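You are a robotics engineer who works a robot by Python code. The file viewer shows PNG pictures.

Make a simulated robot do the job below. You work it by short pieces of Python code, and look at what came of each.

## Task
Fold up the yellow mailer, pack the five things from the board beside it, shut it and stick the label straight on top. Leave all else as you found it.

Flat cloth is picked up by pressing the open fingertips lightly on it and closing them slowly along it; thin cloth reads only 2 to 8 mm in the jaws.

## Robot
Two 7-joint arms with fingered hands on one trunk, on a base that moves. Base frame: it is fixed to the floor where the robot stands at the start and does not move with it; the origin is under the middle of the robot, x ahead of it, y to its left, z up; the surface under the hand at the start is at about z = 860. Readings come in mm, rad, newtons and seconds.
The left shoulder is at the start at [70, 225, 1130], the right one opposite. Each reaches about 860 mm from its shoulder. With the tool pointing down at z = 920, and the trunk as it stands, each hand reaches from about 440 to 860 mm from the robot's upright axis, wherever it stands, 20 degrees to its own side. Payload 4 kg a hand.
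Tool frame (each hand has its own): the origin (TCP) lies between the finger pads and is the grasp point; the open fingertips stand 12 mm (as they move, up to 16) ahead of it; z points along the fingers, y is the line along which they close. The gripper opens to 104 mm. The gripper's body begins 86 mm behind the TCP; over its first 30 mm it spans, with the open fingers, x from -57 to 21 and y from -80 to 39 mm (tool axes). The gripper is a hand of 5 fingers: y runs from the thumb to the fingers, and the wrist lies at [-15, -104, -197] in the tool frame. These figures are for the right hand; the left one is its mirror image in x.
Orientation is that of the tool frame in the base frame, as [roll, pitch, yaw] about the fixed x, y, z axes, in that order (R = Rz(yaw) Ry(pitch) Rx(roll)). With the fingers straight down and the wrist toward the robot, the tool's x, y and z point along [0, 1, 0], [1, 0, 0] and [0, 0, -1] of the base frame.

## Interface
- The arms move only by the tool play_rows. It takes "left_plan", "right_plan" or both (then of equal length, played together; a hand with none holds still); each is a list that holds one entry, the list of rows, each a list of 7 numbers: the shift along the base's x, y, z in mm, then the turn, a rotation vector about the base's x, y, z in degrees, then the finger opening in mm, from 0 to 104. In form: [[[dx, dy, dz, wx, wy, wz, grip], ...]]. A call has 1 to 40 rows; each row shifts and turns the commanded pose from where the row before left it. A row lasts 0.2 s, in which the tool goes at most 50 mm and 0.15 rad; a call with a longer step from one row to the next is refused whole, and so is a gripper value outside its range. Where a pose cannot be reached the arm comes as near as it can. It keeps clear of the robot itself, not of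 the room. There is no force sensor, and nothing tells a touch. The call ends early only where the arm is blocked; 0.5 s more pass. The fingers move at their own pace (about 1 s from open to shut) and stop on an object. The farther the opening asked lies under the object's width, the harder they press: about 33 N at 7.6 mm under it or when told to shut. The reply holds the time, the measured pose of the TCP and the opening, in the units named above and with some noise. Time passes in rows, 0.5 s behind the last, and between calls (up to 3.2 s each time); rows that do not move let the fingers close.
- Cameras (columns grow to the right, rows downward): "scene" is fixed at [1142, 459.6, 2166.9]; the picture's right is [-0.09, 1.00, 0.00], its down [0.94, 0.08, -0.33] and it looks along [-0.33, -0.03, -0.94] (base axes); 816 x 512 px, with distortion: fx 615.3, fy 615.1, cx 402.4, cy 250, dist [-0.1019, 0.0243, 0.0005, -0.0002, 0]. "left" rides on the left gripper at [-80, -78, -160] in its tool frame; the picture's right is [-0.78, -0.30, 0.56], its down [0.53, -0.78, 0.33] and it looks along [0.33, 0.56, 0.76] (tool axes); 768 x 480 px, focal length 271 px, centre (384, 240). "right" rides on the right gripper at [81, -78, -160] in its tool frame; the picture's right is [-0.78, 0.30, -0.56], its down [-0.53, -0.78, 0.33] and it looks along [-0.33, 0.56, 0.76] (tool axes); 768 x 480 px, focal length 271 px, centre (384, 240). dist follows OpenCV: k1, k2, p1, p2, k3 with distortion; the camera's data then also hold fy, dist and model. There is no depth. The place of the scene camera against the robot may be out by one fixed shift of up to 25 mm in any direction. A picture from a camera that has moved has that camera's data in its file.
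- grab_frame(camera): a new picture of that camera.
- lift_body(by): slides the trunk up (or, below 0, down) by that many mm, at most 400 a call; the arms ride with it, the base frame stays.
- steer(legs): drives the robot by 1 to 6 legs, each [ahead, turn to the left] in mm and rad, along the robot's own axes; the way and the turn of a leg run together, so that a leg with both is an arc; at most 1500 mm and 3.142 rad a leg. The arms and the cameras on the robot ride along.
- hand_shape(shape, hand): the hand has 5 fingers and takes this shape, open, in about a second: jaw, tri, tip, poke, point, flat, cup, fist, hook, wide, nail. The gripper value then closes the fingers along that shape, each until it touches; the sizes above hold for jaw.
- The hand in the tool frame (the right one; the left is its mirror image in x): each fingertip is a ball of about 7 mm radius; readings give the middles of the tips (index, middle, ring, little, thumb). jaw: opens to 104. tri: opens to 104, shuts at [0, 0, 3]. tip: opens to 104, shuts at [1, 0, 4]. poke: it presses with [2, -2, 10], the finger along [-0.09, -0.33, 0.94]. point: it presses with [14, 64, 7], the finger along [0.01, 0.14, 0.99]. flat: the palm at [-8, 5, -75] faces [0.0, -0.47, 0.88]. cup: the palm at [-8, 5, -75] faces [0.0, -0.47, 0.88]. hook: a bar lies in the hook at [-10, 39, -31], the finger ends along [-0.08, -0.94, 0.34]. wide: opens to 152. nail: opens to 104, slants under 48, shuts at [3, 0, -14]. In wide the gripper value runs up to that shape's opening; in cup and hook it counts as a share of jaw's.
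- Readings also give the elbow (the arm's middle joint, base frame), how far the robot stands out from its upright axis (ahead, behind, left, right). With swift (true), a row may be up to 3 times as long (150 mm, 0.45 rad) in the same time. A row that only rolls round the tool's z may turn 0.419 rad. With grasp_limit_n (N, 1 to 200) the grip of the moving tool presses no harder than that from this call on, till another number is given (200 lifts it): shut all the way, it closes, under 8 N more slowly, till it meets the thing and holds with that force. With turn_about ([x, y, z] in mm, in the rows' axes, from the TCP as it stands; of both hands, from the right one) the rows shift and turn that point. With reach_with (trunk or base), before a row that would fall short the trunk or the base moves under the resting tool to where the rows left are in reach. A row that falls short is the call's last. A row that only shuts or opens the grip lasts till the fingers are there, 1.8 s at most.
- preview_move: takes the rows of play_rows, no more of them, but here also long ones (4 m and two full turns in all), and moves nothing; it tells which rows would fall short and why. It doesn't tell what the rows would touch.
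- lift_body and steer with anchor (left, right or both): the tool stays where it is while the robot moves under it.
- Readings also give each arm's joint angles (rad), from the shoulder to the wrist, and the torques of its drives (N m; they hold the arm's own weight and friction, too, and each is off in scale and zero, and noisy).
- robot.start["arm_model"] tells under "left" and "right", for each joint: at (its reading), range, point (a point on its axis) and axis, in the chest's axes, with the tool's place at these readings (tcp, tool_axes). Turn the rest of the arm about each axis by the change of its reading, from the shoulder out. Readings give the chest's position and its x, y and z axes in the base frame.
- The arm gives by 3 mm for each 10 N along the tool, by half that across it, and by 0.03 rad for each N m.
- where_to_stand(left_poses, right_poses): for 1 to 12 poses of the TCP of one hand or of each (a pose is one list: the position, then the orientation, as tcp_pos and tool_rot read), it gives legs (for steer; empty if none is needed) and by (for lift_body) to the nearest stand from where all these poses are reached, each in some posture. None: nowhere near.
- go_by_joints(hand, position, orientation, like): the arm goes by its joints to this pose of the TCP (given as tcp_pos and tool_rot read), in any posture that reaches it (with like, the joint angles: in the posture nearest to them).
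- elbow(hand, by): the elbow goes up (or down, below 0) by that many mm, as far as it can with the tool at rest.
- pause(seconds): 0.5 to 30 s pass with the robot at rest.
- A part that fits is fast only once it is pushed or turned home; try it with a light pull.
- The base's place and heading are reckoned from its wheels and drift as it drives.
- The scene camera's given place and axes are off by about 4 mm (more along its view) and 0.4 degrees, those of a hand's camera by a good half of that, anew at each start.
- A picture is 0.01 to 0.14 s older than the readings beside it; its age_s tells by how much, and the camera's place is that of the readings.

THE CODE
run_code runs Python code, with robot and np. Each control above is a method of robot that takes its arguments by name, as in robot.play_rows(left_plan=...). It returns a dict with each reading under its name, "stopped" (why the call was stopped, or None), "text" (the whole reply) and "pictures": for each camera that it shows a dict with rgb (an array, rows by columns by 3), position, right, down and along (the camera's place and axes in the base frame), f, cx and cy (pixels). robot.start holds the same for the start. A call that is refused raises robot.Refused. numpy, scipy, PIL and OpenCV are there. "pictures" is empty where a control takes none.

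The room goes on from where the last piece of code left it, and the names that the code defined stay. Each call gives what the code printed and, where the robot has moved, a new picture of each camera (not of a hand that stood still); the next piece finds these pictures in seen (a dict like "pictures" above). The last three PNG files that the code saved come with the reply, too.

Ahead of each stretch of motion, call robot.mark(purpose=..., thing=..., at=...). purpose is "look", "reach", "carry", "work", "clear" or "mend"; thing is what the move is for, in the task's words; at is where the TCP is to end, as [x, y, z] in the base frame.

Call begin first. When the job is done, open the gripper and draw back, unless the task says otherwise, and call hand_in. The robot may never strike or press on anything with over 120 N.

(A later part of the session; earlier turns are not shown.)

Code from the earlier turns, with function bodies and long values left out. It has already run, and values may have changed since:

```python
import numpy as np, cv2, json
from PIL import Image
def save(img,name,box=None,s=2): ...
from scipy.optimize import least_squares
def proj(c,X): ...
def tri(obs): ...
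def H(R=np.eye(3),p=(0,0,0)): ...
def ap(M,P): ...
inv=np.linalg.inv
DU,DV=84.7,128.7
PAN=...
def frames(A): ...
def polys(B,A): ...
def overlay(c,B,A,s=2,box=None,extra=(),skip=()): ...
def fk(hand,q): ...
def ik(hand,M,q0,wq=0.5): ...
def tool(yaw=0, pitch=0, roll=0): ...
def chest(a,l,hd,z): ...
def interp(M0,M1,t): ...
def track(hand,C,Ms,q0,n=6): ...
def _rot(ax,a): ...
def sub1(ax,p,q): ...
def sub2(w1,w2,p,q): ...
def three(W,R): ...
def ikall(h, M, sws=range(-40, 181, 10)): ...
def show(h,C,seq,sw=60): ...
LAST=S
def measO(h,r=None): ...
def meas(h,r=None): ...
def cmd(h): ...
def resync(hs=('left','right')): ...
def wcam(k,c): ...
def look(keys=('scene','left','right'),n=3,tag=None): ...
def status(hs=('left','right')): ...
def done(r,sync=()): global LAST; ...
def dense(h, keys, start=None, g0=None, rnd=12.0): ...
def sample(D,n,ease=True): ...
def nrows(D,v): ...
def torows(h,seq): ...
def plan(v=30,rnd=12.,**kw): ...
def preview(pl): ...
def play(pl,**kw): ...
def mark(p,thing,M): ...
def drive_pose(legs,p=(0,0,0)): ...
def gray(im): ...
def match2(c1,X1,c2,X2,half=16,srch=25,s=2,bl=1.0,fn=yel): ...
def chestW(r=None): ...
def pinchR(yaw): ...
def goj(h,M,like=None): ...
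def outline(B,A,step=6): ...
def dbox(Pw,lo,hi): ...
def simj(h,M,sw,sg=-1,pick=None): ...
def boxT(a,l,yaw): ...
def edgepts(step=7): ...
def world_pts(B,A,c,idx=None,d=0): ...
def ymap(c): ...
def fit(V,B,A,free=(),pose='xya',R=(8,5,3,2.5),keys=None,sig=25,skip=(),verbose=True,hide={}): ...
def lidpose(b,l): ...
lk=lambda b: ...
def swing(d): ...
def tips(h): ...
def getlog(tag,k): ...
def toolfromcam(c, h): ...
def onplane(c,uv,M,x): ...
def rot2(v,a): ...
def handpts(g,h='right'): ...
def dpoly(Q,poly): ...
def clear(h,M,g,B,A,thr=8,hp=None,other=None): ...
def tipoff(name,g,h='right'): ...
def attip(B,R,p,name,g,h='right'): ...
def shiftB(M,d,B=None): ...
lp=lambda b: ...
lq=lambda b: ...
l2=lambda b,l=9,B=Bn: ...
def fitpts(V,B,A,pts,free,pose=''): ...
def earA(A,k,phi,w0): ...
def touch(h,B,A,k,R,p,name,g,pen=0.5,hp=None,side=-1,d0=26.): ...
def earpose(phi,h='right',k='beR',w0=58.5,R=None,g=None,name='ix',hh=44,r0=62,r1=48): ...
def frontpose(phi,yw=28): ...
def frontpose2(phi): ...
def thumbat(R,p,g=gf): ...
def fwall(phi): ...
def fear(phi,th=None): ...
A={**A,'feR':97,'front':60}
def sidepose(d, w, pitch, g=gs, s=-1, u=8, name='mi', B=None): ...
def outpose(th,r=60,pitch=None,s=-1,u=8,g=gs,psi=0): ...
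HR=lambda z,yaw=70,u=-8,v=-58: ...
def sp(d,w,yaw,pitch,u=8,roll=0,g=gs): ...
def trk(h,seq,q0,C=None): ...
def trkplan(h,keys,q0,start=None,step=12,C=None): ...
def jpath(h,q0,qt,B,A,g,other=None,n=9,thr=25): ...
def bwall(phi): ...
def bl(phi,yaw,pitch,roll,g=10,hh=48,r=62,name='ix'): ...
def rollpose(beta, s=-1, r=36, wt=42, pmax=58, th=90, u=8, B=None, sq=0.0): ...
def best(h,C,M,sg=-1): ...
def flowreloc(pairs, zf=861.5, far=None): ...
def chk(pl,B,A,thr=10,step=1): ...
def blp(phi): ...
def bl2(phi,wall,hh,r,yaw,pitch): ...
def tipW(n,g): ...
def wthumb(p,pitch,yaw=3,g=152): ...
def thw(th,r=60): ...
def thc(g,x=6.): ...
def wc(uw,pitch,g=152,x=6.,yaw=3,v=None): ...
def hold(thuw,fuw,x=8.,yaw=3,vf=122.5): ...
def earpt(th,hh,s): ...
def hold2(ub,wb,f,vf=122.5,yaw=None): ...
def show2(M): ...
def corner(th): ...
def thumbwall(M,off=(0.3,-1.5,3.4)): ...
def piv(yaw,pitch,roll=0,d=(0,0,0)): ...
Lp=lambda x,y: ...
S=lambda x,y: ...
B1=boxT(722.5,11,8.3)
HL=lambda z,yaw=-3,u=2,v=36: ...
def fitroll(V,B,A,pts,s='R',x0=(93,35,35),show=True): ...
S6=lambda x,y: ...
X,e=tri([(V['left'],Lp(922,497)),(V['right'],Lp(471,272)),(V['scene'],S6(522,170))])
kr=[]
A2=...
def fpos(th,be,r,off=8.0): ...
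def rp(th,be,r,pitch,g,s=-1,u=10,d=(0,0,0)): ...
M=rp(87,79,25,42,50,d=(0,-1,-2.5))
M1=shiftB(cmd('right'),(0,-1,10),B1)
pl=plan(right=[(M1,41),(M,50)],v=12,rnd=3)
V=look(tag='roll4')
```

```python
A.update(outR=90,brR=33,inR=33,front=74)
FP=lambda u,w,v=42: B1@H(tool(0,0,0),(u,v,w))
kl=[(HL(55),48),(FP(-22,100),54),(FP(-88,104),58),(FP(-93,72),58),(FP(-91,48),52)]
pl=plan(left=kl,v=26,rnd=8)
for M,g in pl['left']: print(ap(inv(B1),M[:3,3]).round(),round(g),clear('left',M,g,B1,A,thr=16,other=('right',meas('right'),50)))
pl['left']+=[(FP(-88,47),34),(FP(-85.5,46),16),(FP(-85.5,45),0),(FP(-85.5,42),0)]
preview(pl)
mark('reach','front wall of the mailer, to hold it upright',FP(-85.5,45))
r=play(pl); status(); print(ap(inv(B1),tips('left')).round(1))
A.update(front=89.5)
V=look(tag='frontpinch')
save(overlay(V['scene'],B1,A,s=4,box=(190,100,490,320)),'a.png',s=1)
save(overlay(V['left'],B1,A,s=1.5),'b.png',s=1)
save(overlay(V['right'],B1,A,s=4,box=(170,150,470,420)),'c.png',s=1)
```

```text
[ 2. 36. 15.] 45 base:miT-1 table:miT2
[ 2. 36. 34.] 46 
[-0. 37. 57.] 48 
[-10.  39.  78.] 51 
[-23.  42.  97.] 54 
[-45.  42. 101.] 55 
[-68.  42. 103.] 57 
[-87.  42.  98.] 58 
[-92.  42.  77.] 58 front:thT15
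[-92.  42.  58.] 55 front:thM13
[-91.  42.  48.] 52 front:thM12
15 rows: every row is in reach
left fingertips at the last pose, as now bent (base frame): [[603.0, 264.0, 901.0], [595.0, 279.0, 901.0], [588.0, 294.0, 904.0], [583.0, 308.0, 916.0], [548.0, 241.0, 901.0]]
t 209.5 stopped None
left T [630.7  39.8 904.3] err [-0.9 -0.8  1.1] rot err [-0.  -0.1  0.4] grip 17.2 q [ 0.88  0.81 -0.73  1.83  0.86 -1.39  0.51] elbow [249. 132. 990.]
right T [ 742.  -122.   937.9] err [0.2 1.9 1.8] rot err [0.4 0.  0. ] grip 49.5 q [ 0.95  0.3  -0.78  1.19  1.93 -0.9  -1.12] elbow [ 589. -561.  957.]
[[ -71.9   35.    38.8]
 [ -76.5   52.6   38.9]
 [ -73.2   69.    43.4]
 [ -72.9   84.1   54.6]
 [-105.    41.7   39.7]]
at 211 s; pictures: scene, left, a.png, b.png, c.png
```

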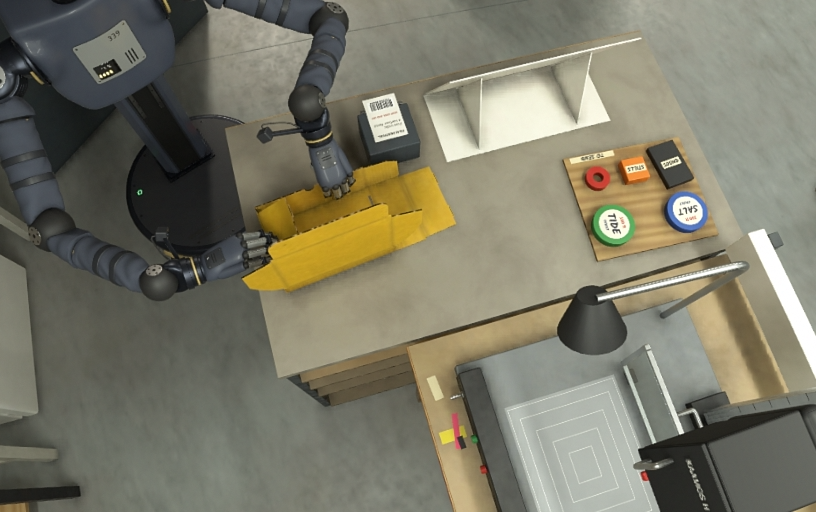

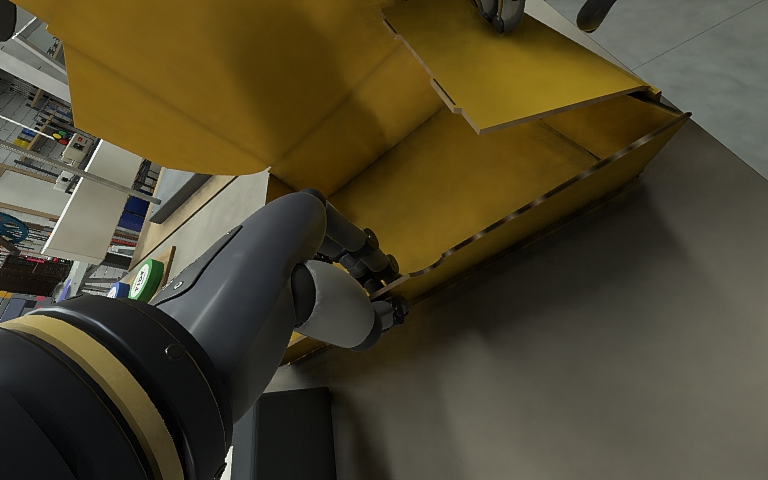

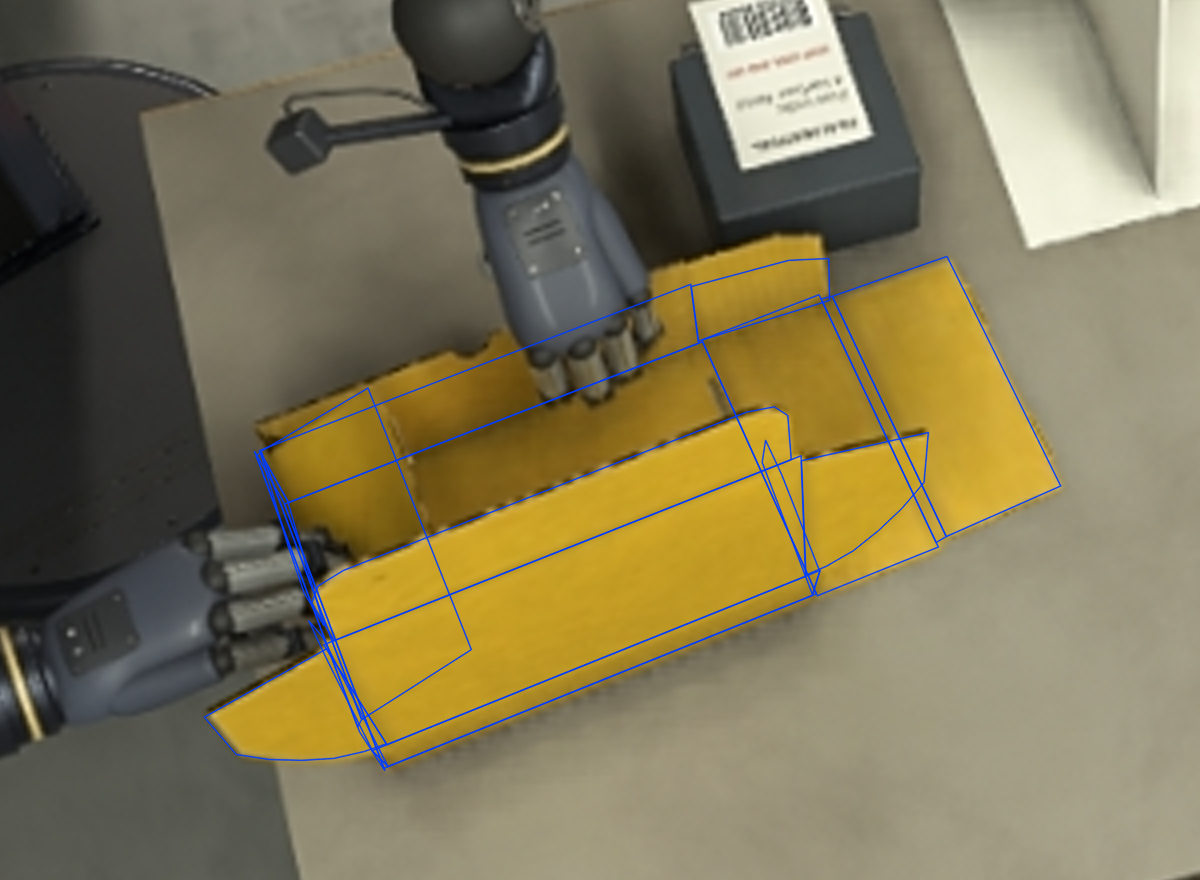

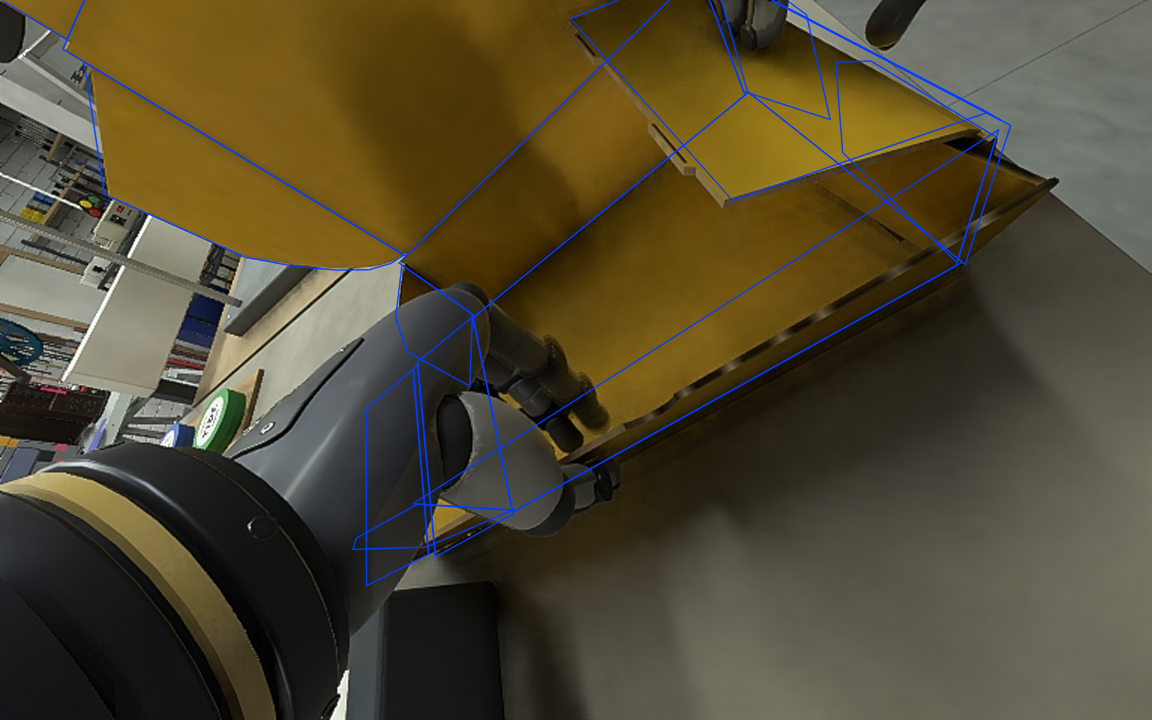

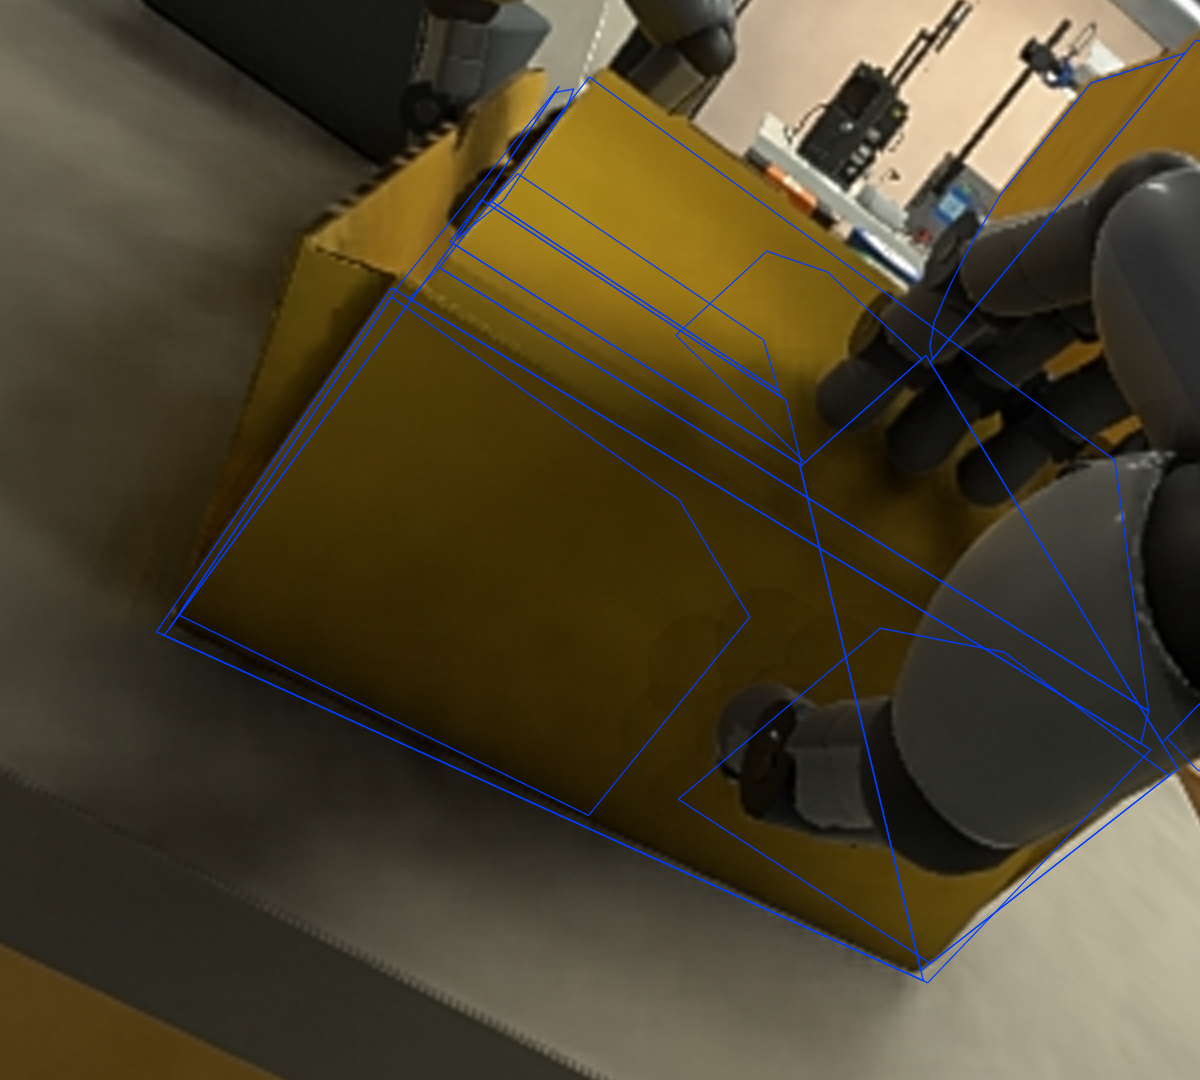

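```python
B2,A2=fitpts(V,B1,{**A,'front':76},[('scene','base',(84.7,-128.7),S(386,769)),('scene','inL',(-79.5,282),S(953,267)),('scene','inL',(79.5,282),S(1061,492)),('scene','front',(-155.5,-126.2),S(258,424)),('scene','feL',(-141,206.5),S(822,237)),('left','front',(-155.5,-126.2),Lp(1056,181)),('right','front',(-155.5,-126.2),(170+305/4-.4,150+237/4-.4)),('right','base',(-84.7,-128.7),(170+176/4-.4,150+620/4-.4)),('right','base',(84.7,-128.7),(170+920/4-.4,150+970/4-.4))],['front','feL'],'xya')
B1=B2; th0=A2['front']
def FW(th,r,v=42,p=None):
    a=np.radians(th); return B1@H(tool(0,(90-th) if p is None else p,0),(-DU-r*np.cos(a),v,r*np.sin(a)))
pl={'left':[(interp(cmd('left'),FW(th0,47,p=12),t),0) for t in (0.35,0.75,1,1,1)]}
mark('mend','front wall of the mailer, to pinch it',FW(th0,47))
r=play(pl); status(); print(LAST['left_fingertips'])
if LAST['left_grip_width']<6:
    ks=[(FW(th0,44,p=12),0),(FW(83,43.5,p=6),0),(FW(90,43.5),0)]
    mark('work','front wall of the mailer, to stand it upright',ks[-1][0])
    r=play(plan(left=ks,v=14,rnd=2)); status(); print(ap(inv(B1),tips('left')).round(1))
V=look(tag='frontpinch2')
save(overlay(V['scene'],B1,A,s=4,box=(190,100,490,320)),'a.png',s=1)
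save(overlay(V['left'],B1,A,s=1.5),'b.png',s=1)
save(overlay(V['right'],B1,A,s=4,box=(170,150,470,420)),'c.png',s=1)
```

```text
box [722.5  11.2 861.2] rpy [0.  0.  8.1] {'front': 75.3, 'feL': 4.1} res [-0.8 -0.5 -1.2 -2.4  0.  -1.1 -1.5  0.6 -0.5  0.2 -5.1 -0.7 -7.8  2.6 -3.3  3.   0.4  2.5]
t 211.9 stopped None
left T [621.2  40.6 907.8] err [-0.2  1.3  1.1] rot err [-0.3 -0.4 -0. ] grip 0.0 q [ 0.71  0.92 -0.66  2.    0.73 -1.17  0.59] elbow [201. 139. 982.]
right T [ 740.4 -120.8  936.7] err [-1.7  2.5  0.6] rot err [0.4 0.  0. ] grip 49.7 q [ 0.95  0.3  -0.78  1.19  1.93 -0.9  -1.12] elbow [ 589. -561.  957.]
[[-5.5, 1.2, 3.1], [10.6, -0.3, 3.8], [27.0, -0.2, -0.3], [42.5, 1.5, -12.5], [-0.3, -10.8, 2.4]]
t 213.6 stopped None
left T [632.   39.  904.6] err [-0.  -2.1 -0.1] rot err [-0.3 -0.7  0. ] grip 0.0 q [ 0.88  0.81 -0.72  1.82  0.87 -1.38  0.49] elbow [247. 133. 990.]
right T [ 741.7 -121.9  936.3] err [-0.1  1.9  0.2] rot err [ 0.4  0.1 -0.1] grip 49.9 q [ 0.95  0.3  -0.78  1.19  1.93 -0.9  -1.12] elbow [ 589. -561.  957.]
[[-85.4  35.3  40.4]
 [-86.   50.7  39.5]
 [-85.9  67.2  43.4]
 [-84.3  82.8  55.5]
 [-96.5  39.8  40.9]]
at 214 s; pictures: scene, left, a.png, b.png, c.png
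```

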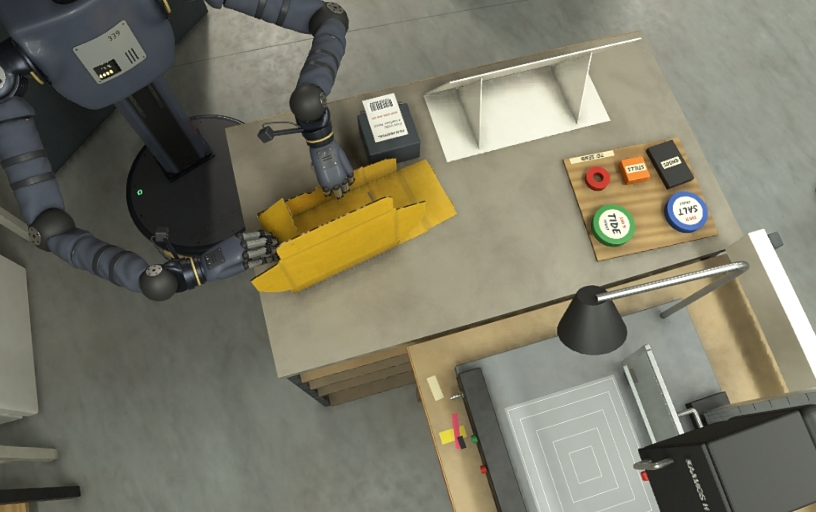

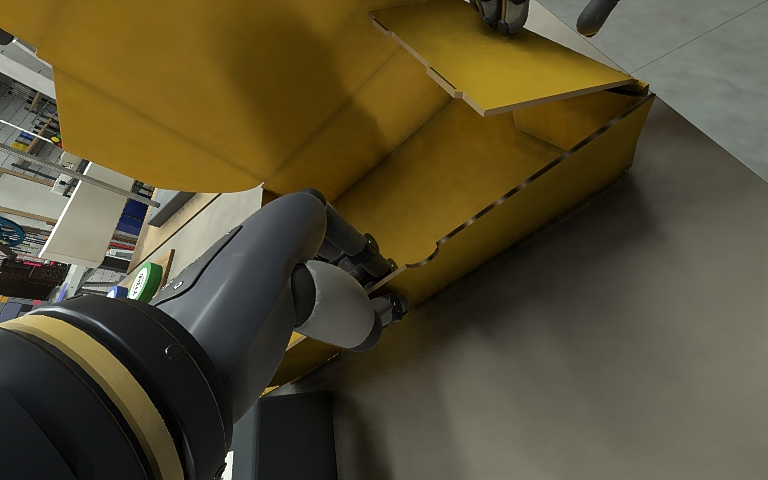

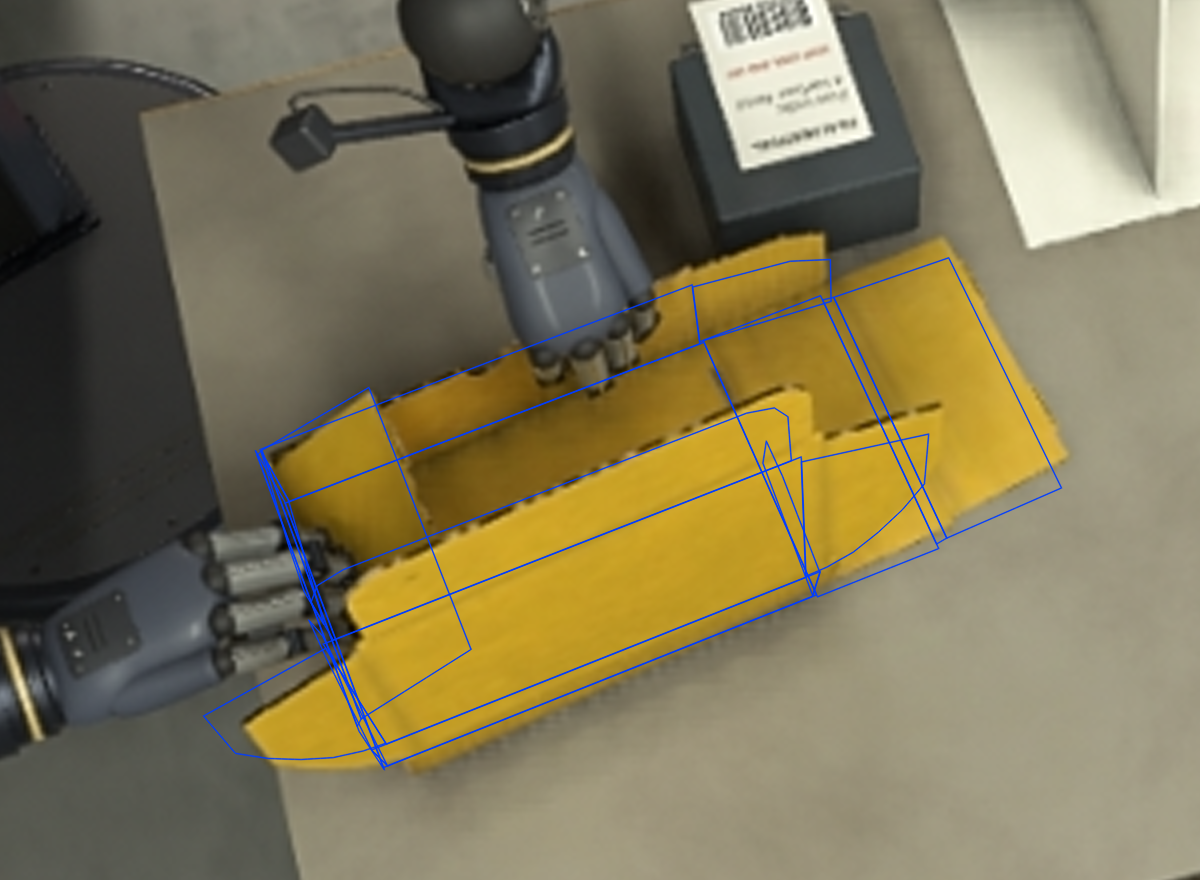

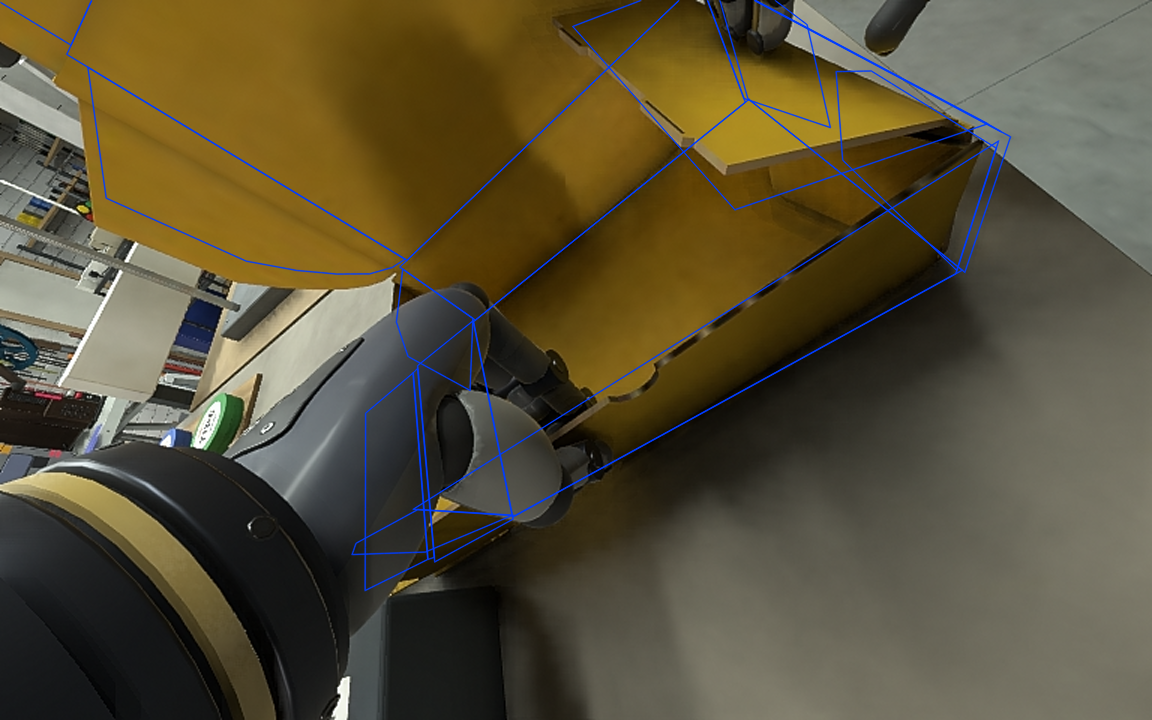

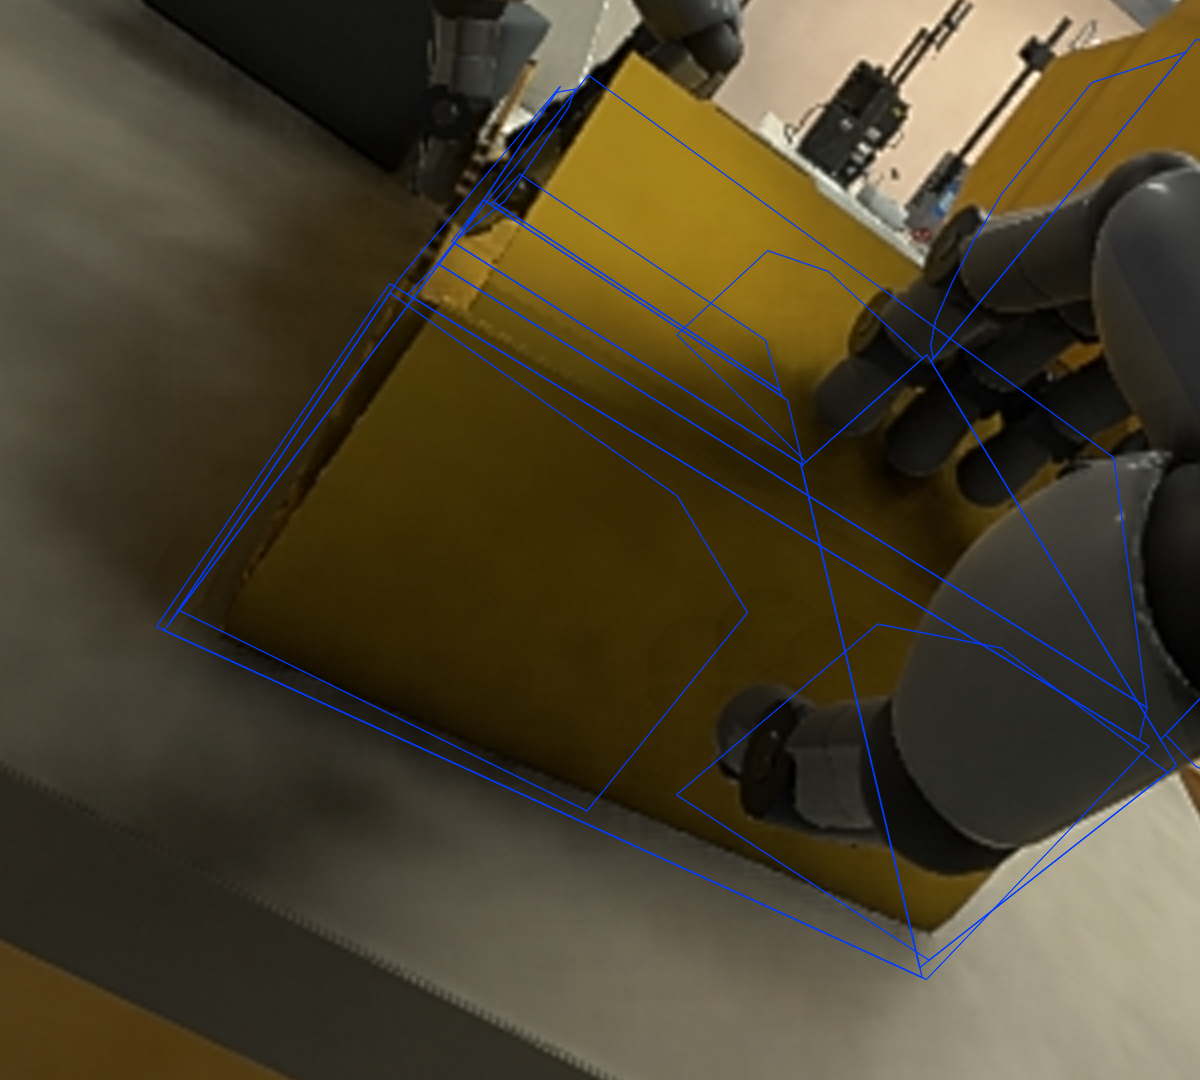

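```python
import inspect
V=look(tag='ctx_new')
status()
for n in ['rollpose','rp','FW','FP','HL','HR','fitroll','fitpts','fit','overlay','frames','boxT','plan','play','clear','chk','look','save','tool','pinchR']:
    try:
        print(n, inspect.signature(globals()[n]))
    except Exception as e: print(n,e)
print(B1); 
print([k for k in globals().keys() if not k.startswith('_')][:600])
```

```text
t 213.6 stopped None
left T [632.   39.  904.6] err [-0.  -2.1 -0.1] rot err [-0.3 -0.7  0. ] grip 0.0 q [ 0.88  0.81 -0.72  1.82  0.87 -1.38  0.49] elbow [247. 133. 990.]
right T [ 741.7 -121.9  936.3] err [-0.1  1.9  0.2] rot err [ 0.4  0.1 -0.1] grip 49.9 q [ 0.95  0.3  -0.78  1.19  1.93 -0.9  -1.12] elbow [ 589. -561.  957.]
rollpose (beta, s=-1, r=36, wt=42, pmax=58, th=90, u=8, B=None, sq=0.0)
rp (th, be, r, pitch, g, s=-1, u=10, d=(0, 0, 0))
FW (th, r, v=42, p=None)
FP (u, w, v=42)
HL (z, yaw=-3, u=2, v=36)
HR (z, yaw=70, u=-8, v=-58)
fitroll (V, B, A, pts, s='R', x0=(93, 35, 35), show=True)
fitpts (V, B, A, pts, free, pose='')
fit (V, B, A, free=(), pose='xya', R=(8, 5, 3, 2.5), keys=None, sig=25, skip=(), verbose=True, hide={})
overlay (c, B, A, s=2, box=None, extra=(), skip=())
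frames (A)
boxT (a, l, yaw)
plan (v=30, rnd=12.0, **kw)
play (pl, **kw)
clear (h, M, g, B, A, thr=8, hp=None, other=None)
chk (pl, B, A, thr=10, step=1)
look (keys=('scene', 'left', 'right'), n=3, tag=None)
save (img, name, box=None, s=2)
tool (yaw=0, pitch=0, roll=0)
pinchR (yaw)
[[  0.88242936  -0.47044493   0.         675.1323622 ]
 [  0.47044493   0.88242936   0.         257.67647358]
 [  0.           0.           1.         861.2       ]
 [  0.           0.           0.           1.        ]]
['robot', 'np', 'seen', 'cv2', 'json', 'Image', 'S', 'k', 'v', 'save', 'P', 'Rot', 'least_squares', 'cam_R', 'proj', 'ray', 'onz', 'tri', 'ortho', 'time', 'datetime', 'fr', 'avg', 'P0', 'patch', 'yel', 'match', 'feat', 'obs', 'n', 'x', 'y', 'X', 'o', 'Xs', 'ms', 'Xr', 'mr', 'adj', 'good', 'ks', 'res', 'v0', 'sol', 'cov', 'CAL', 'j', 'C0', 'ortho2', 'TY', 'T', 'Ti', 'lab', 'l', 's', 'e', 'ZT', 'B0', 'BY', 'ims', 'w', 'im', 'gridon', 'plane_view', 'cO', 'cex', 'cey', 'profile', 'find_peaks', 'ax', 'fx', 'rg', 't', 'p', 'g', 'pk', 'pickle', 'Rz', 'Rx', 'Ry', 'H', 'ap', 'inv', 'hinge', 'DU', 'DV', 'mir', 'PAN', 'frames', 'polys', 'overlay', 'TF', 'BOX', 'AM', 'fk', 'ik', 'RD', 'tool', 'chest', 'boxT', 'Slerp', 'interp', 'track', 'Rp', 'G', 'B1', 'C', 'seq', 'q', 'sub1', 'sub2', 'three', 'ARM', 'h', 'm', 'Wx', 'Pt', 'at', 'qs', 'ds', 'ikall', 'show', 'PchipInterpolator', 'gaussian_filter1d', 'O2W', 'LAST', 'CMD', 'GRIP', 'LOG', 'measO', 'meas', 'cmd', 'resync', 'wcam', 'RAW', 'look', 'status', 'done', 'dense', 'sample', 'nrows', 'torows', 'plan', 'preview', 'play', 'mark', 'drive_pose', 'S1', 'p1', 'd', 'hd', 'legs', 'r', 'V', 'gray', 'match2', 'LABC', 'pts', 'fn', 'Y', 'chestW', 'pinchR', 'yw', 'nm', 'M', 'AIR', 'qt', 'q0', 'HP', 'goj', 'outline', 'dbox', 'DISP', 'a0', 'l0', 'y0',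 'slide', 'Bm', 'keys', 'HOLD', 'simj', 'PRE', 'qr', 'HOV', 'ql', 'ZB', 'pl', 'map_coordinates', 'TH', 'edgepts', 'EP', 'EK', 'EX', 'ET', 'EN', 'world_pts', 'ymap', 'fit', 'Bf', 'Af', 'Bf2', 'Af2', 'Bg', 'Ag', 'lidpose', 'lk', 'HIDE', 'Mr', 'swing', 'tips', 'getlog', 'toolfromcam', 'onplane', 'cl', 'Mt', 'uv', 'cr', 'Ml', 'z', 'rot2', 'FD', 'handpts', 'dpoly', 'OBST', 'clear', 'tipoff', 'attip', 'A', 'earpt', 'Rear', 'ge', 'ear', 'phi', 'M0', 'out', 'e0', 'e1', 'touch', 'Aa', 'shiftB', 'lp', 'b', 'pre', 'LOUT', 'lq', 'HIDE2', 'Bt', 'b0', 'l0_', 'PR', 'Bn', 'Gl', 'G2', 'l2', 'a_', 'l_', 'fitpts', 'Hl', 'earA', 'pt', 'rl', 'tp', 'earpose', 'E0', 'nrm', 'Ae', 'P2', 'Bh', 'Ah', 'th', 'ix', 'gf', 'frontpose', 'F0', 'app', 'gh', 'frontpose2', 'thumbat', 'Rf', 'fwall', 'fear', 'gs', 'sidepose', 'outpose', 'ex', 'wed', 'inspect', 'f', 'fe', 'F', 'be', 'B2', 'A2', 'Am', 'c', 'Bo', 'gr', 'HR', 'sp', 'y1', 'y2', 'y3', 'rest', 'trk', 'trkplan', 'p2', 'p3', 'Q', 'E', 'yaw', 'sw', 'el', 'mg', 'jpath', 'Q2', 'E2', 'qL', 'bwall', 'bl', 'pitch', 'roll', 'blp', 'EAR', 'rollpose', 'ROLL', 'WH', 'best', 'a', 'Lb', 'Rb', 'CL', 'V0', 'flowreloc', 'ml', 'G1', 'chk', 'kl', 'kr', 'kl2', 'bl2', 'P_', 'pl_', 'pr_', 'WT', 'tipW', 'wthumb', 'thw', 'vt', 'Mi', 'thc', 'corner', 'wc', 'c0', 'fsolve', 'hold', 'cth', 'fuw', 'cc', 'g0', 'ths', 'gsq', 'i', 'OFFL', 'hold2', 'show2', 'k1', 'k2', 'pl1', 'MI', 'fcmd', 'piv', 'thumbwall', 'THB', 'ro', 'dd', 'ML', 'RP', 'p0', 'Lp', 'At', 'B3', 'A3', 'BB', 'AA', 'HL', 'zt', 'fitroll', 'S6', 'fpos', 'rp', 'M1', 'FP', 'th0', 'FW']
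at 214 s; pictures: none, as the robot has not moved
```

```python
print(PAN)
print(A)
save(V['scene']['rgb'],'s.png',box=(200,120,420,330),s=5)
save(V['left']['rgb'],'l.png',s=1.5)
save(V['right']['rgb'],'r.png',s=1.5)
```

```text
{'base': [(-84.7, -128.7), (84.7, -128.7), (84.7, 128.7), (-84.7, 128.7)], 'front': [(-84.7, -126.2), (-159.2, -126.2), (-159.2, 126.2), (-84.7, 126.2)], 'back': [(84.7, -126.2), (158.4, -126.2), (158.4, 126.2), (84.7, 126.2)], 'lid': [(158.4, -118), (324.1, -118), (324.1, 118), (158.4, 118)], 'tuck': [(324.1, -113), (372, -113), (386, -107), (391.4, -94), (391.4, 94), (386, 107), (372, 113), (324.1, 113)], 'feL': [(-87.5, 126.2), (-156.5, 126.2), (-153, 183), (-141, 206.5), (-89, 206.5)], 'beL': [(87.5, 126.2), (156, 126.2), (152.5, 183), (140.5, 206.5), (89, 206.5)], 'outL': [(-86, 128.7), (-86, 202.8), (86, 202.8), (86, 128.7)], 'brL': [(-83, 202.8), (-82, 209.5), (82, 209.5), (83, 202.8)], 'inL': [(-82, 209.5), (-79.5, 282), (79.5, 282), (82, 209.5)], 'dustL': [(160, 118), (162, 130), (170, 145), (186, 159), (206, 172), (231, 183.3), (295, 183.3), (318, 118)], 'feR': [(-87.5, -126.2), (-156.5, -126.2), (-153, -183), (-141, -206.5), (-89, -206.5)], 'beR': [(87.5, -126.2), (156, -126.2), (152.5, -183), (140.5, -206.5), (89, -206.5)], 'outR': [(-86, -128.7), (-86, -202.8), (86, -202.8), (86, -128.7)], 'brR': [(-83, -202.8), (-82, -209.5), (82, -209.5), (83, -202.8)], 'inR': [(-82, -209.5), (-79.5, -282), (79.5, -282), (82, -209.5)], 'dustR': [(160, -118), (162, -130), (170, -145), (186, -159), (206, -172), (231, -183.3), (295, -183.3), (318, -118)]}
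{'back': 80, 'lid': 9.79394551362734, 'dustR': -0.12004599316317277, 'beR': 84.79783821008328, 'beL': 88, 'front': 89.5, 'feR': 86.20000125340394, 'feL': 4.689500336781002, 'outR': 90, 'inR': 33, 'brR': 33, 'tuck': 2.0, 'dustL': -1.346408935651955}
at 214 s; pictures: s.png, l.png, r.png
```

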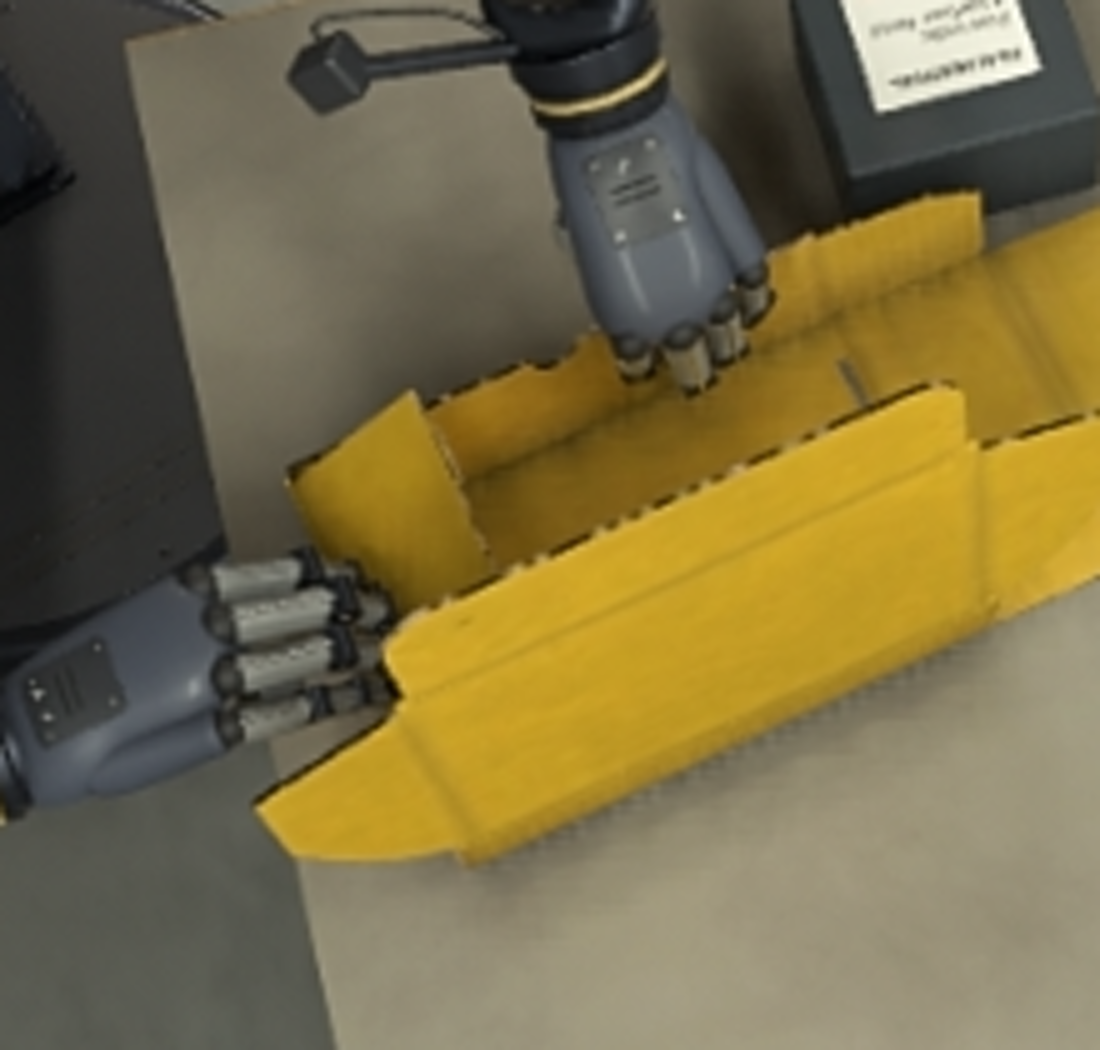

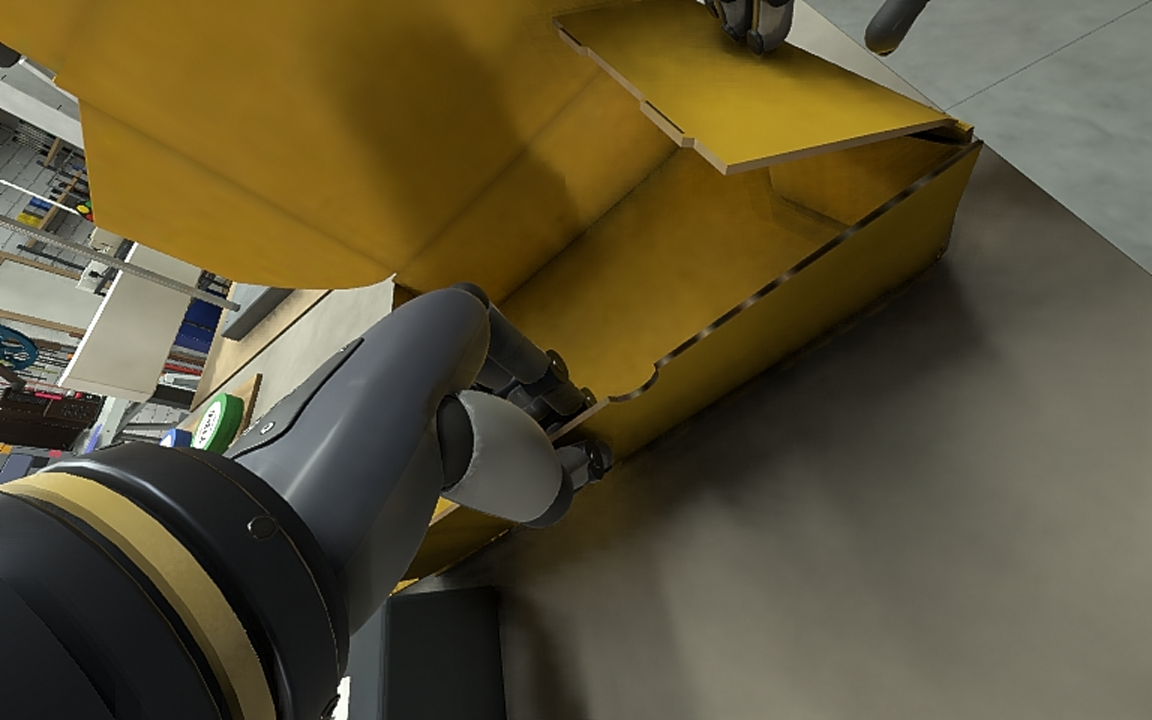

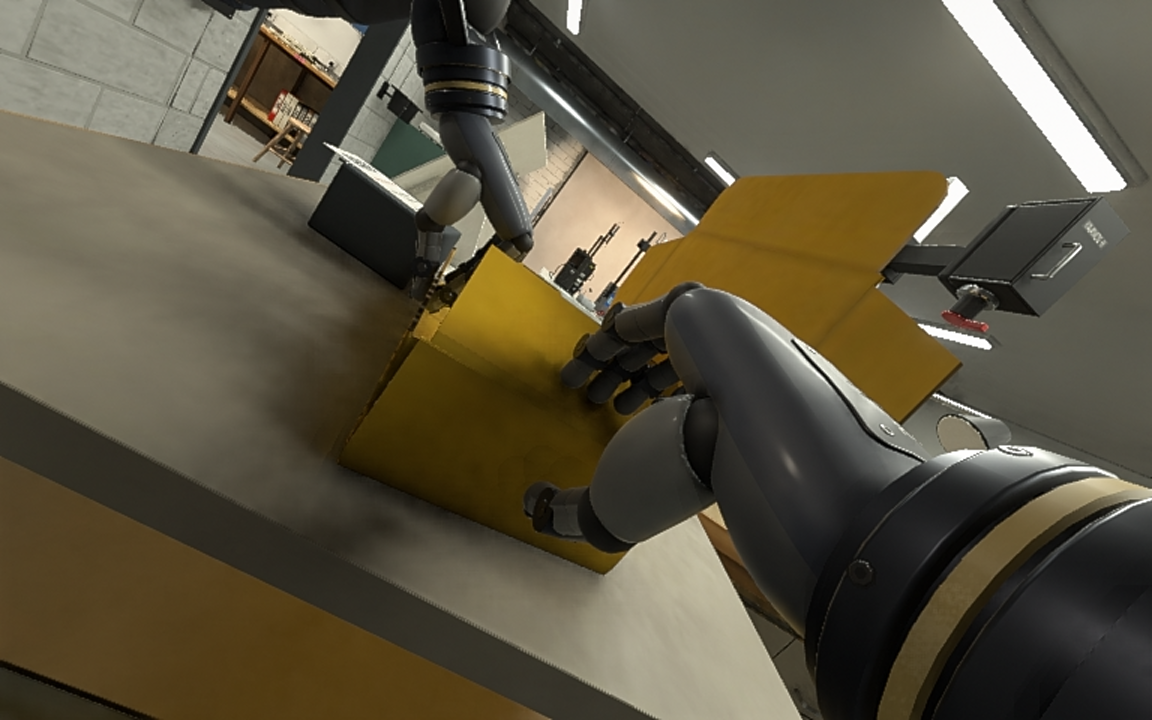

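```python
S5=lambda x,y:(200+(x+0.5)/5-0.5,120+(y+0.5)/5-0.5)
pts=[('right','outR',(-86,-128.7),Lp(340,461)),('right','outR',(86,-128.7),Lp(604,573)),('right','outR',(-86,-202.8),Lp(415,338)),('right','inR',(-79.5,-282),Lp(491,245)),
('right','dustR',(295,-183.3),Lp(962,364)),
('left','inR',(-79.5,-282),Lp(727,170)),('left','inR',(79.5,-282),Lp(553,20)),('left','front',(-155.2,-126.2),Lp(980,142)),('left','front',(-84.7,-126.2),Lp(940,258)),
('scene','inR',(-79.5,-282),S5(415,392)),('scene','dustR',(295,-183.3),S5(255,806)),('scene','back',(158.4,-126.2),S5(465,864)),('scene','feL',(-89,206.5),S5(981,250))]
Bf,Af=fitpts(V,B1,A,pts,['outR','brR','inR','front','back','lid','feL'],'xyzrpa')
Bf,Af=fitpts(V,B1,A,pts,['outR','brR','inR','front','back','lid','feL'],'xya')
Image.fromarray(overlay(V['scene'],Bf,Af,5,(200,120,480,330))).save('s.png')
Image.fromarray(overlay(V['left'],Bf,Af,1.5)).save('l.png')
Image.fromarray(overlay(V['right'],Bf,Af,1.5)).save('r.png')
```

```text
box [720.2  17.8 861.6] rpy [-0.9  0.6 11.9] {'outR': 86.5, 'brR': 57.8, 'inR': 4.2, 'front': 85.5, 'back': 70.5, 'lid': 26.3, 'feL': 5.3} res [-3.8 -0.8  2.4  1.9  5.1 -0.6 -0.4  0.1  0.6  0.6  1.6  0.2 -1.6  0.7 -0.4  0.8 -0.7  1.4 -2.5 -1.1 -0.1 -1.8  0.1  0.3 -0.5  0.2]
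box [720.4  17.9 861.2] rpy [ 0.   0.  12.3] {'outR': 91.3, 'brR': 10.2, 'inR': 47.4, 'front': 86.4, 'back': 72.2, 'lid': 24.9, 'feL': 6.8} res [-4.8  4.   2.1  2.7  3.7  1.5 -1.  -0.3  0.6  1.5  2.3  1.  -4.   0.1 -1.1  2.  -2.1  2.5 -2.6 -1.3 -1.8 -2.5 -0.3 -0.3 -0.6  0.3]
at 214 s; pictures: s.png, l.png, r.png
```

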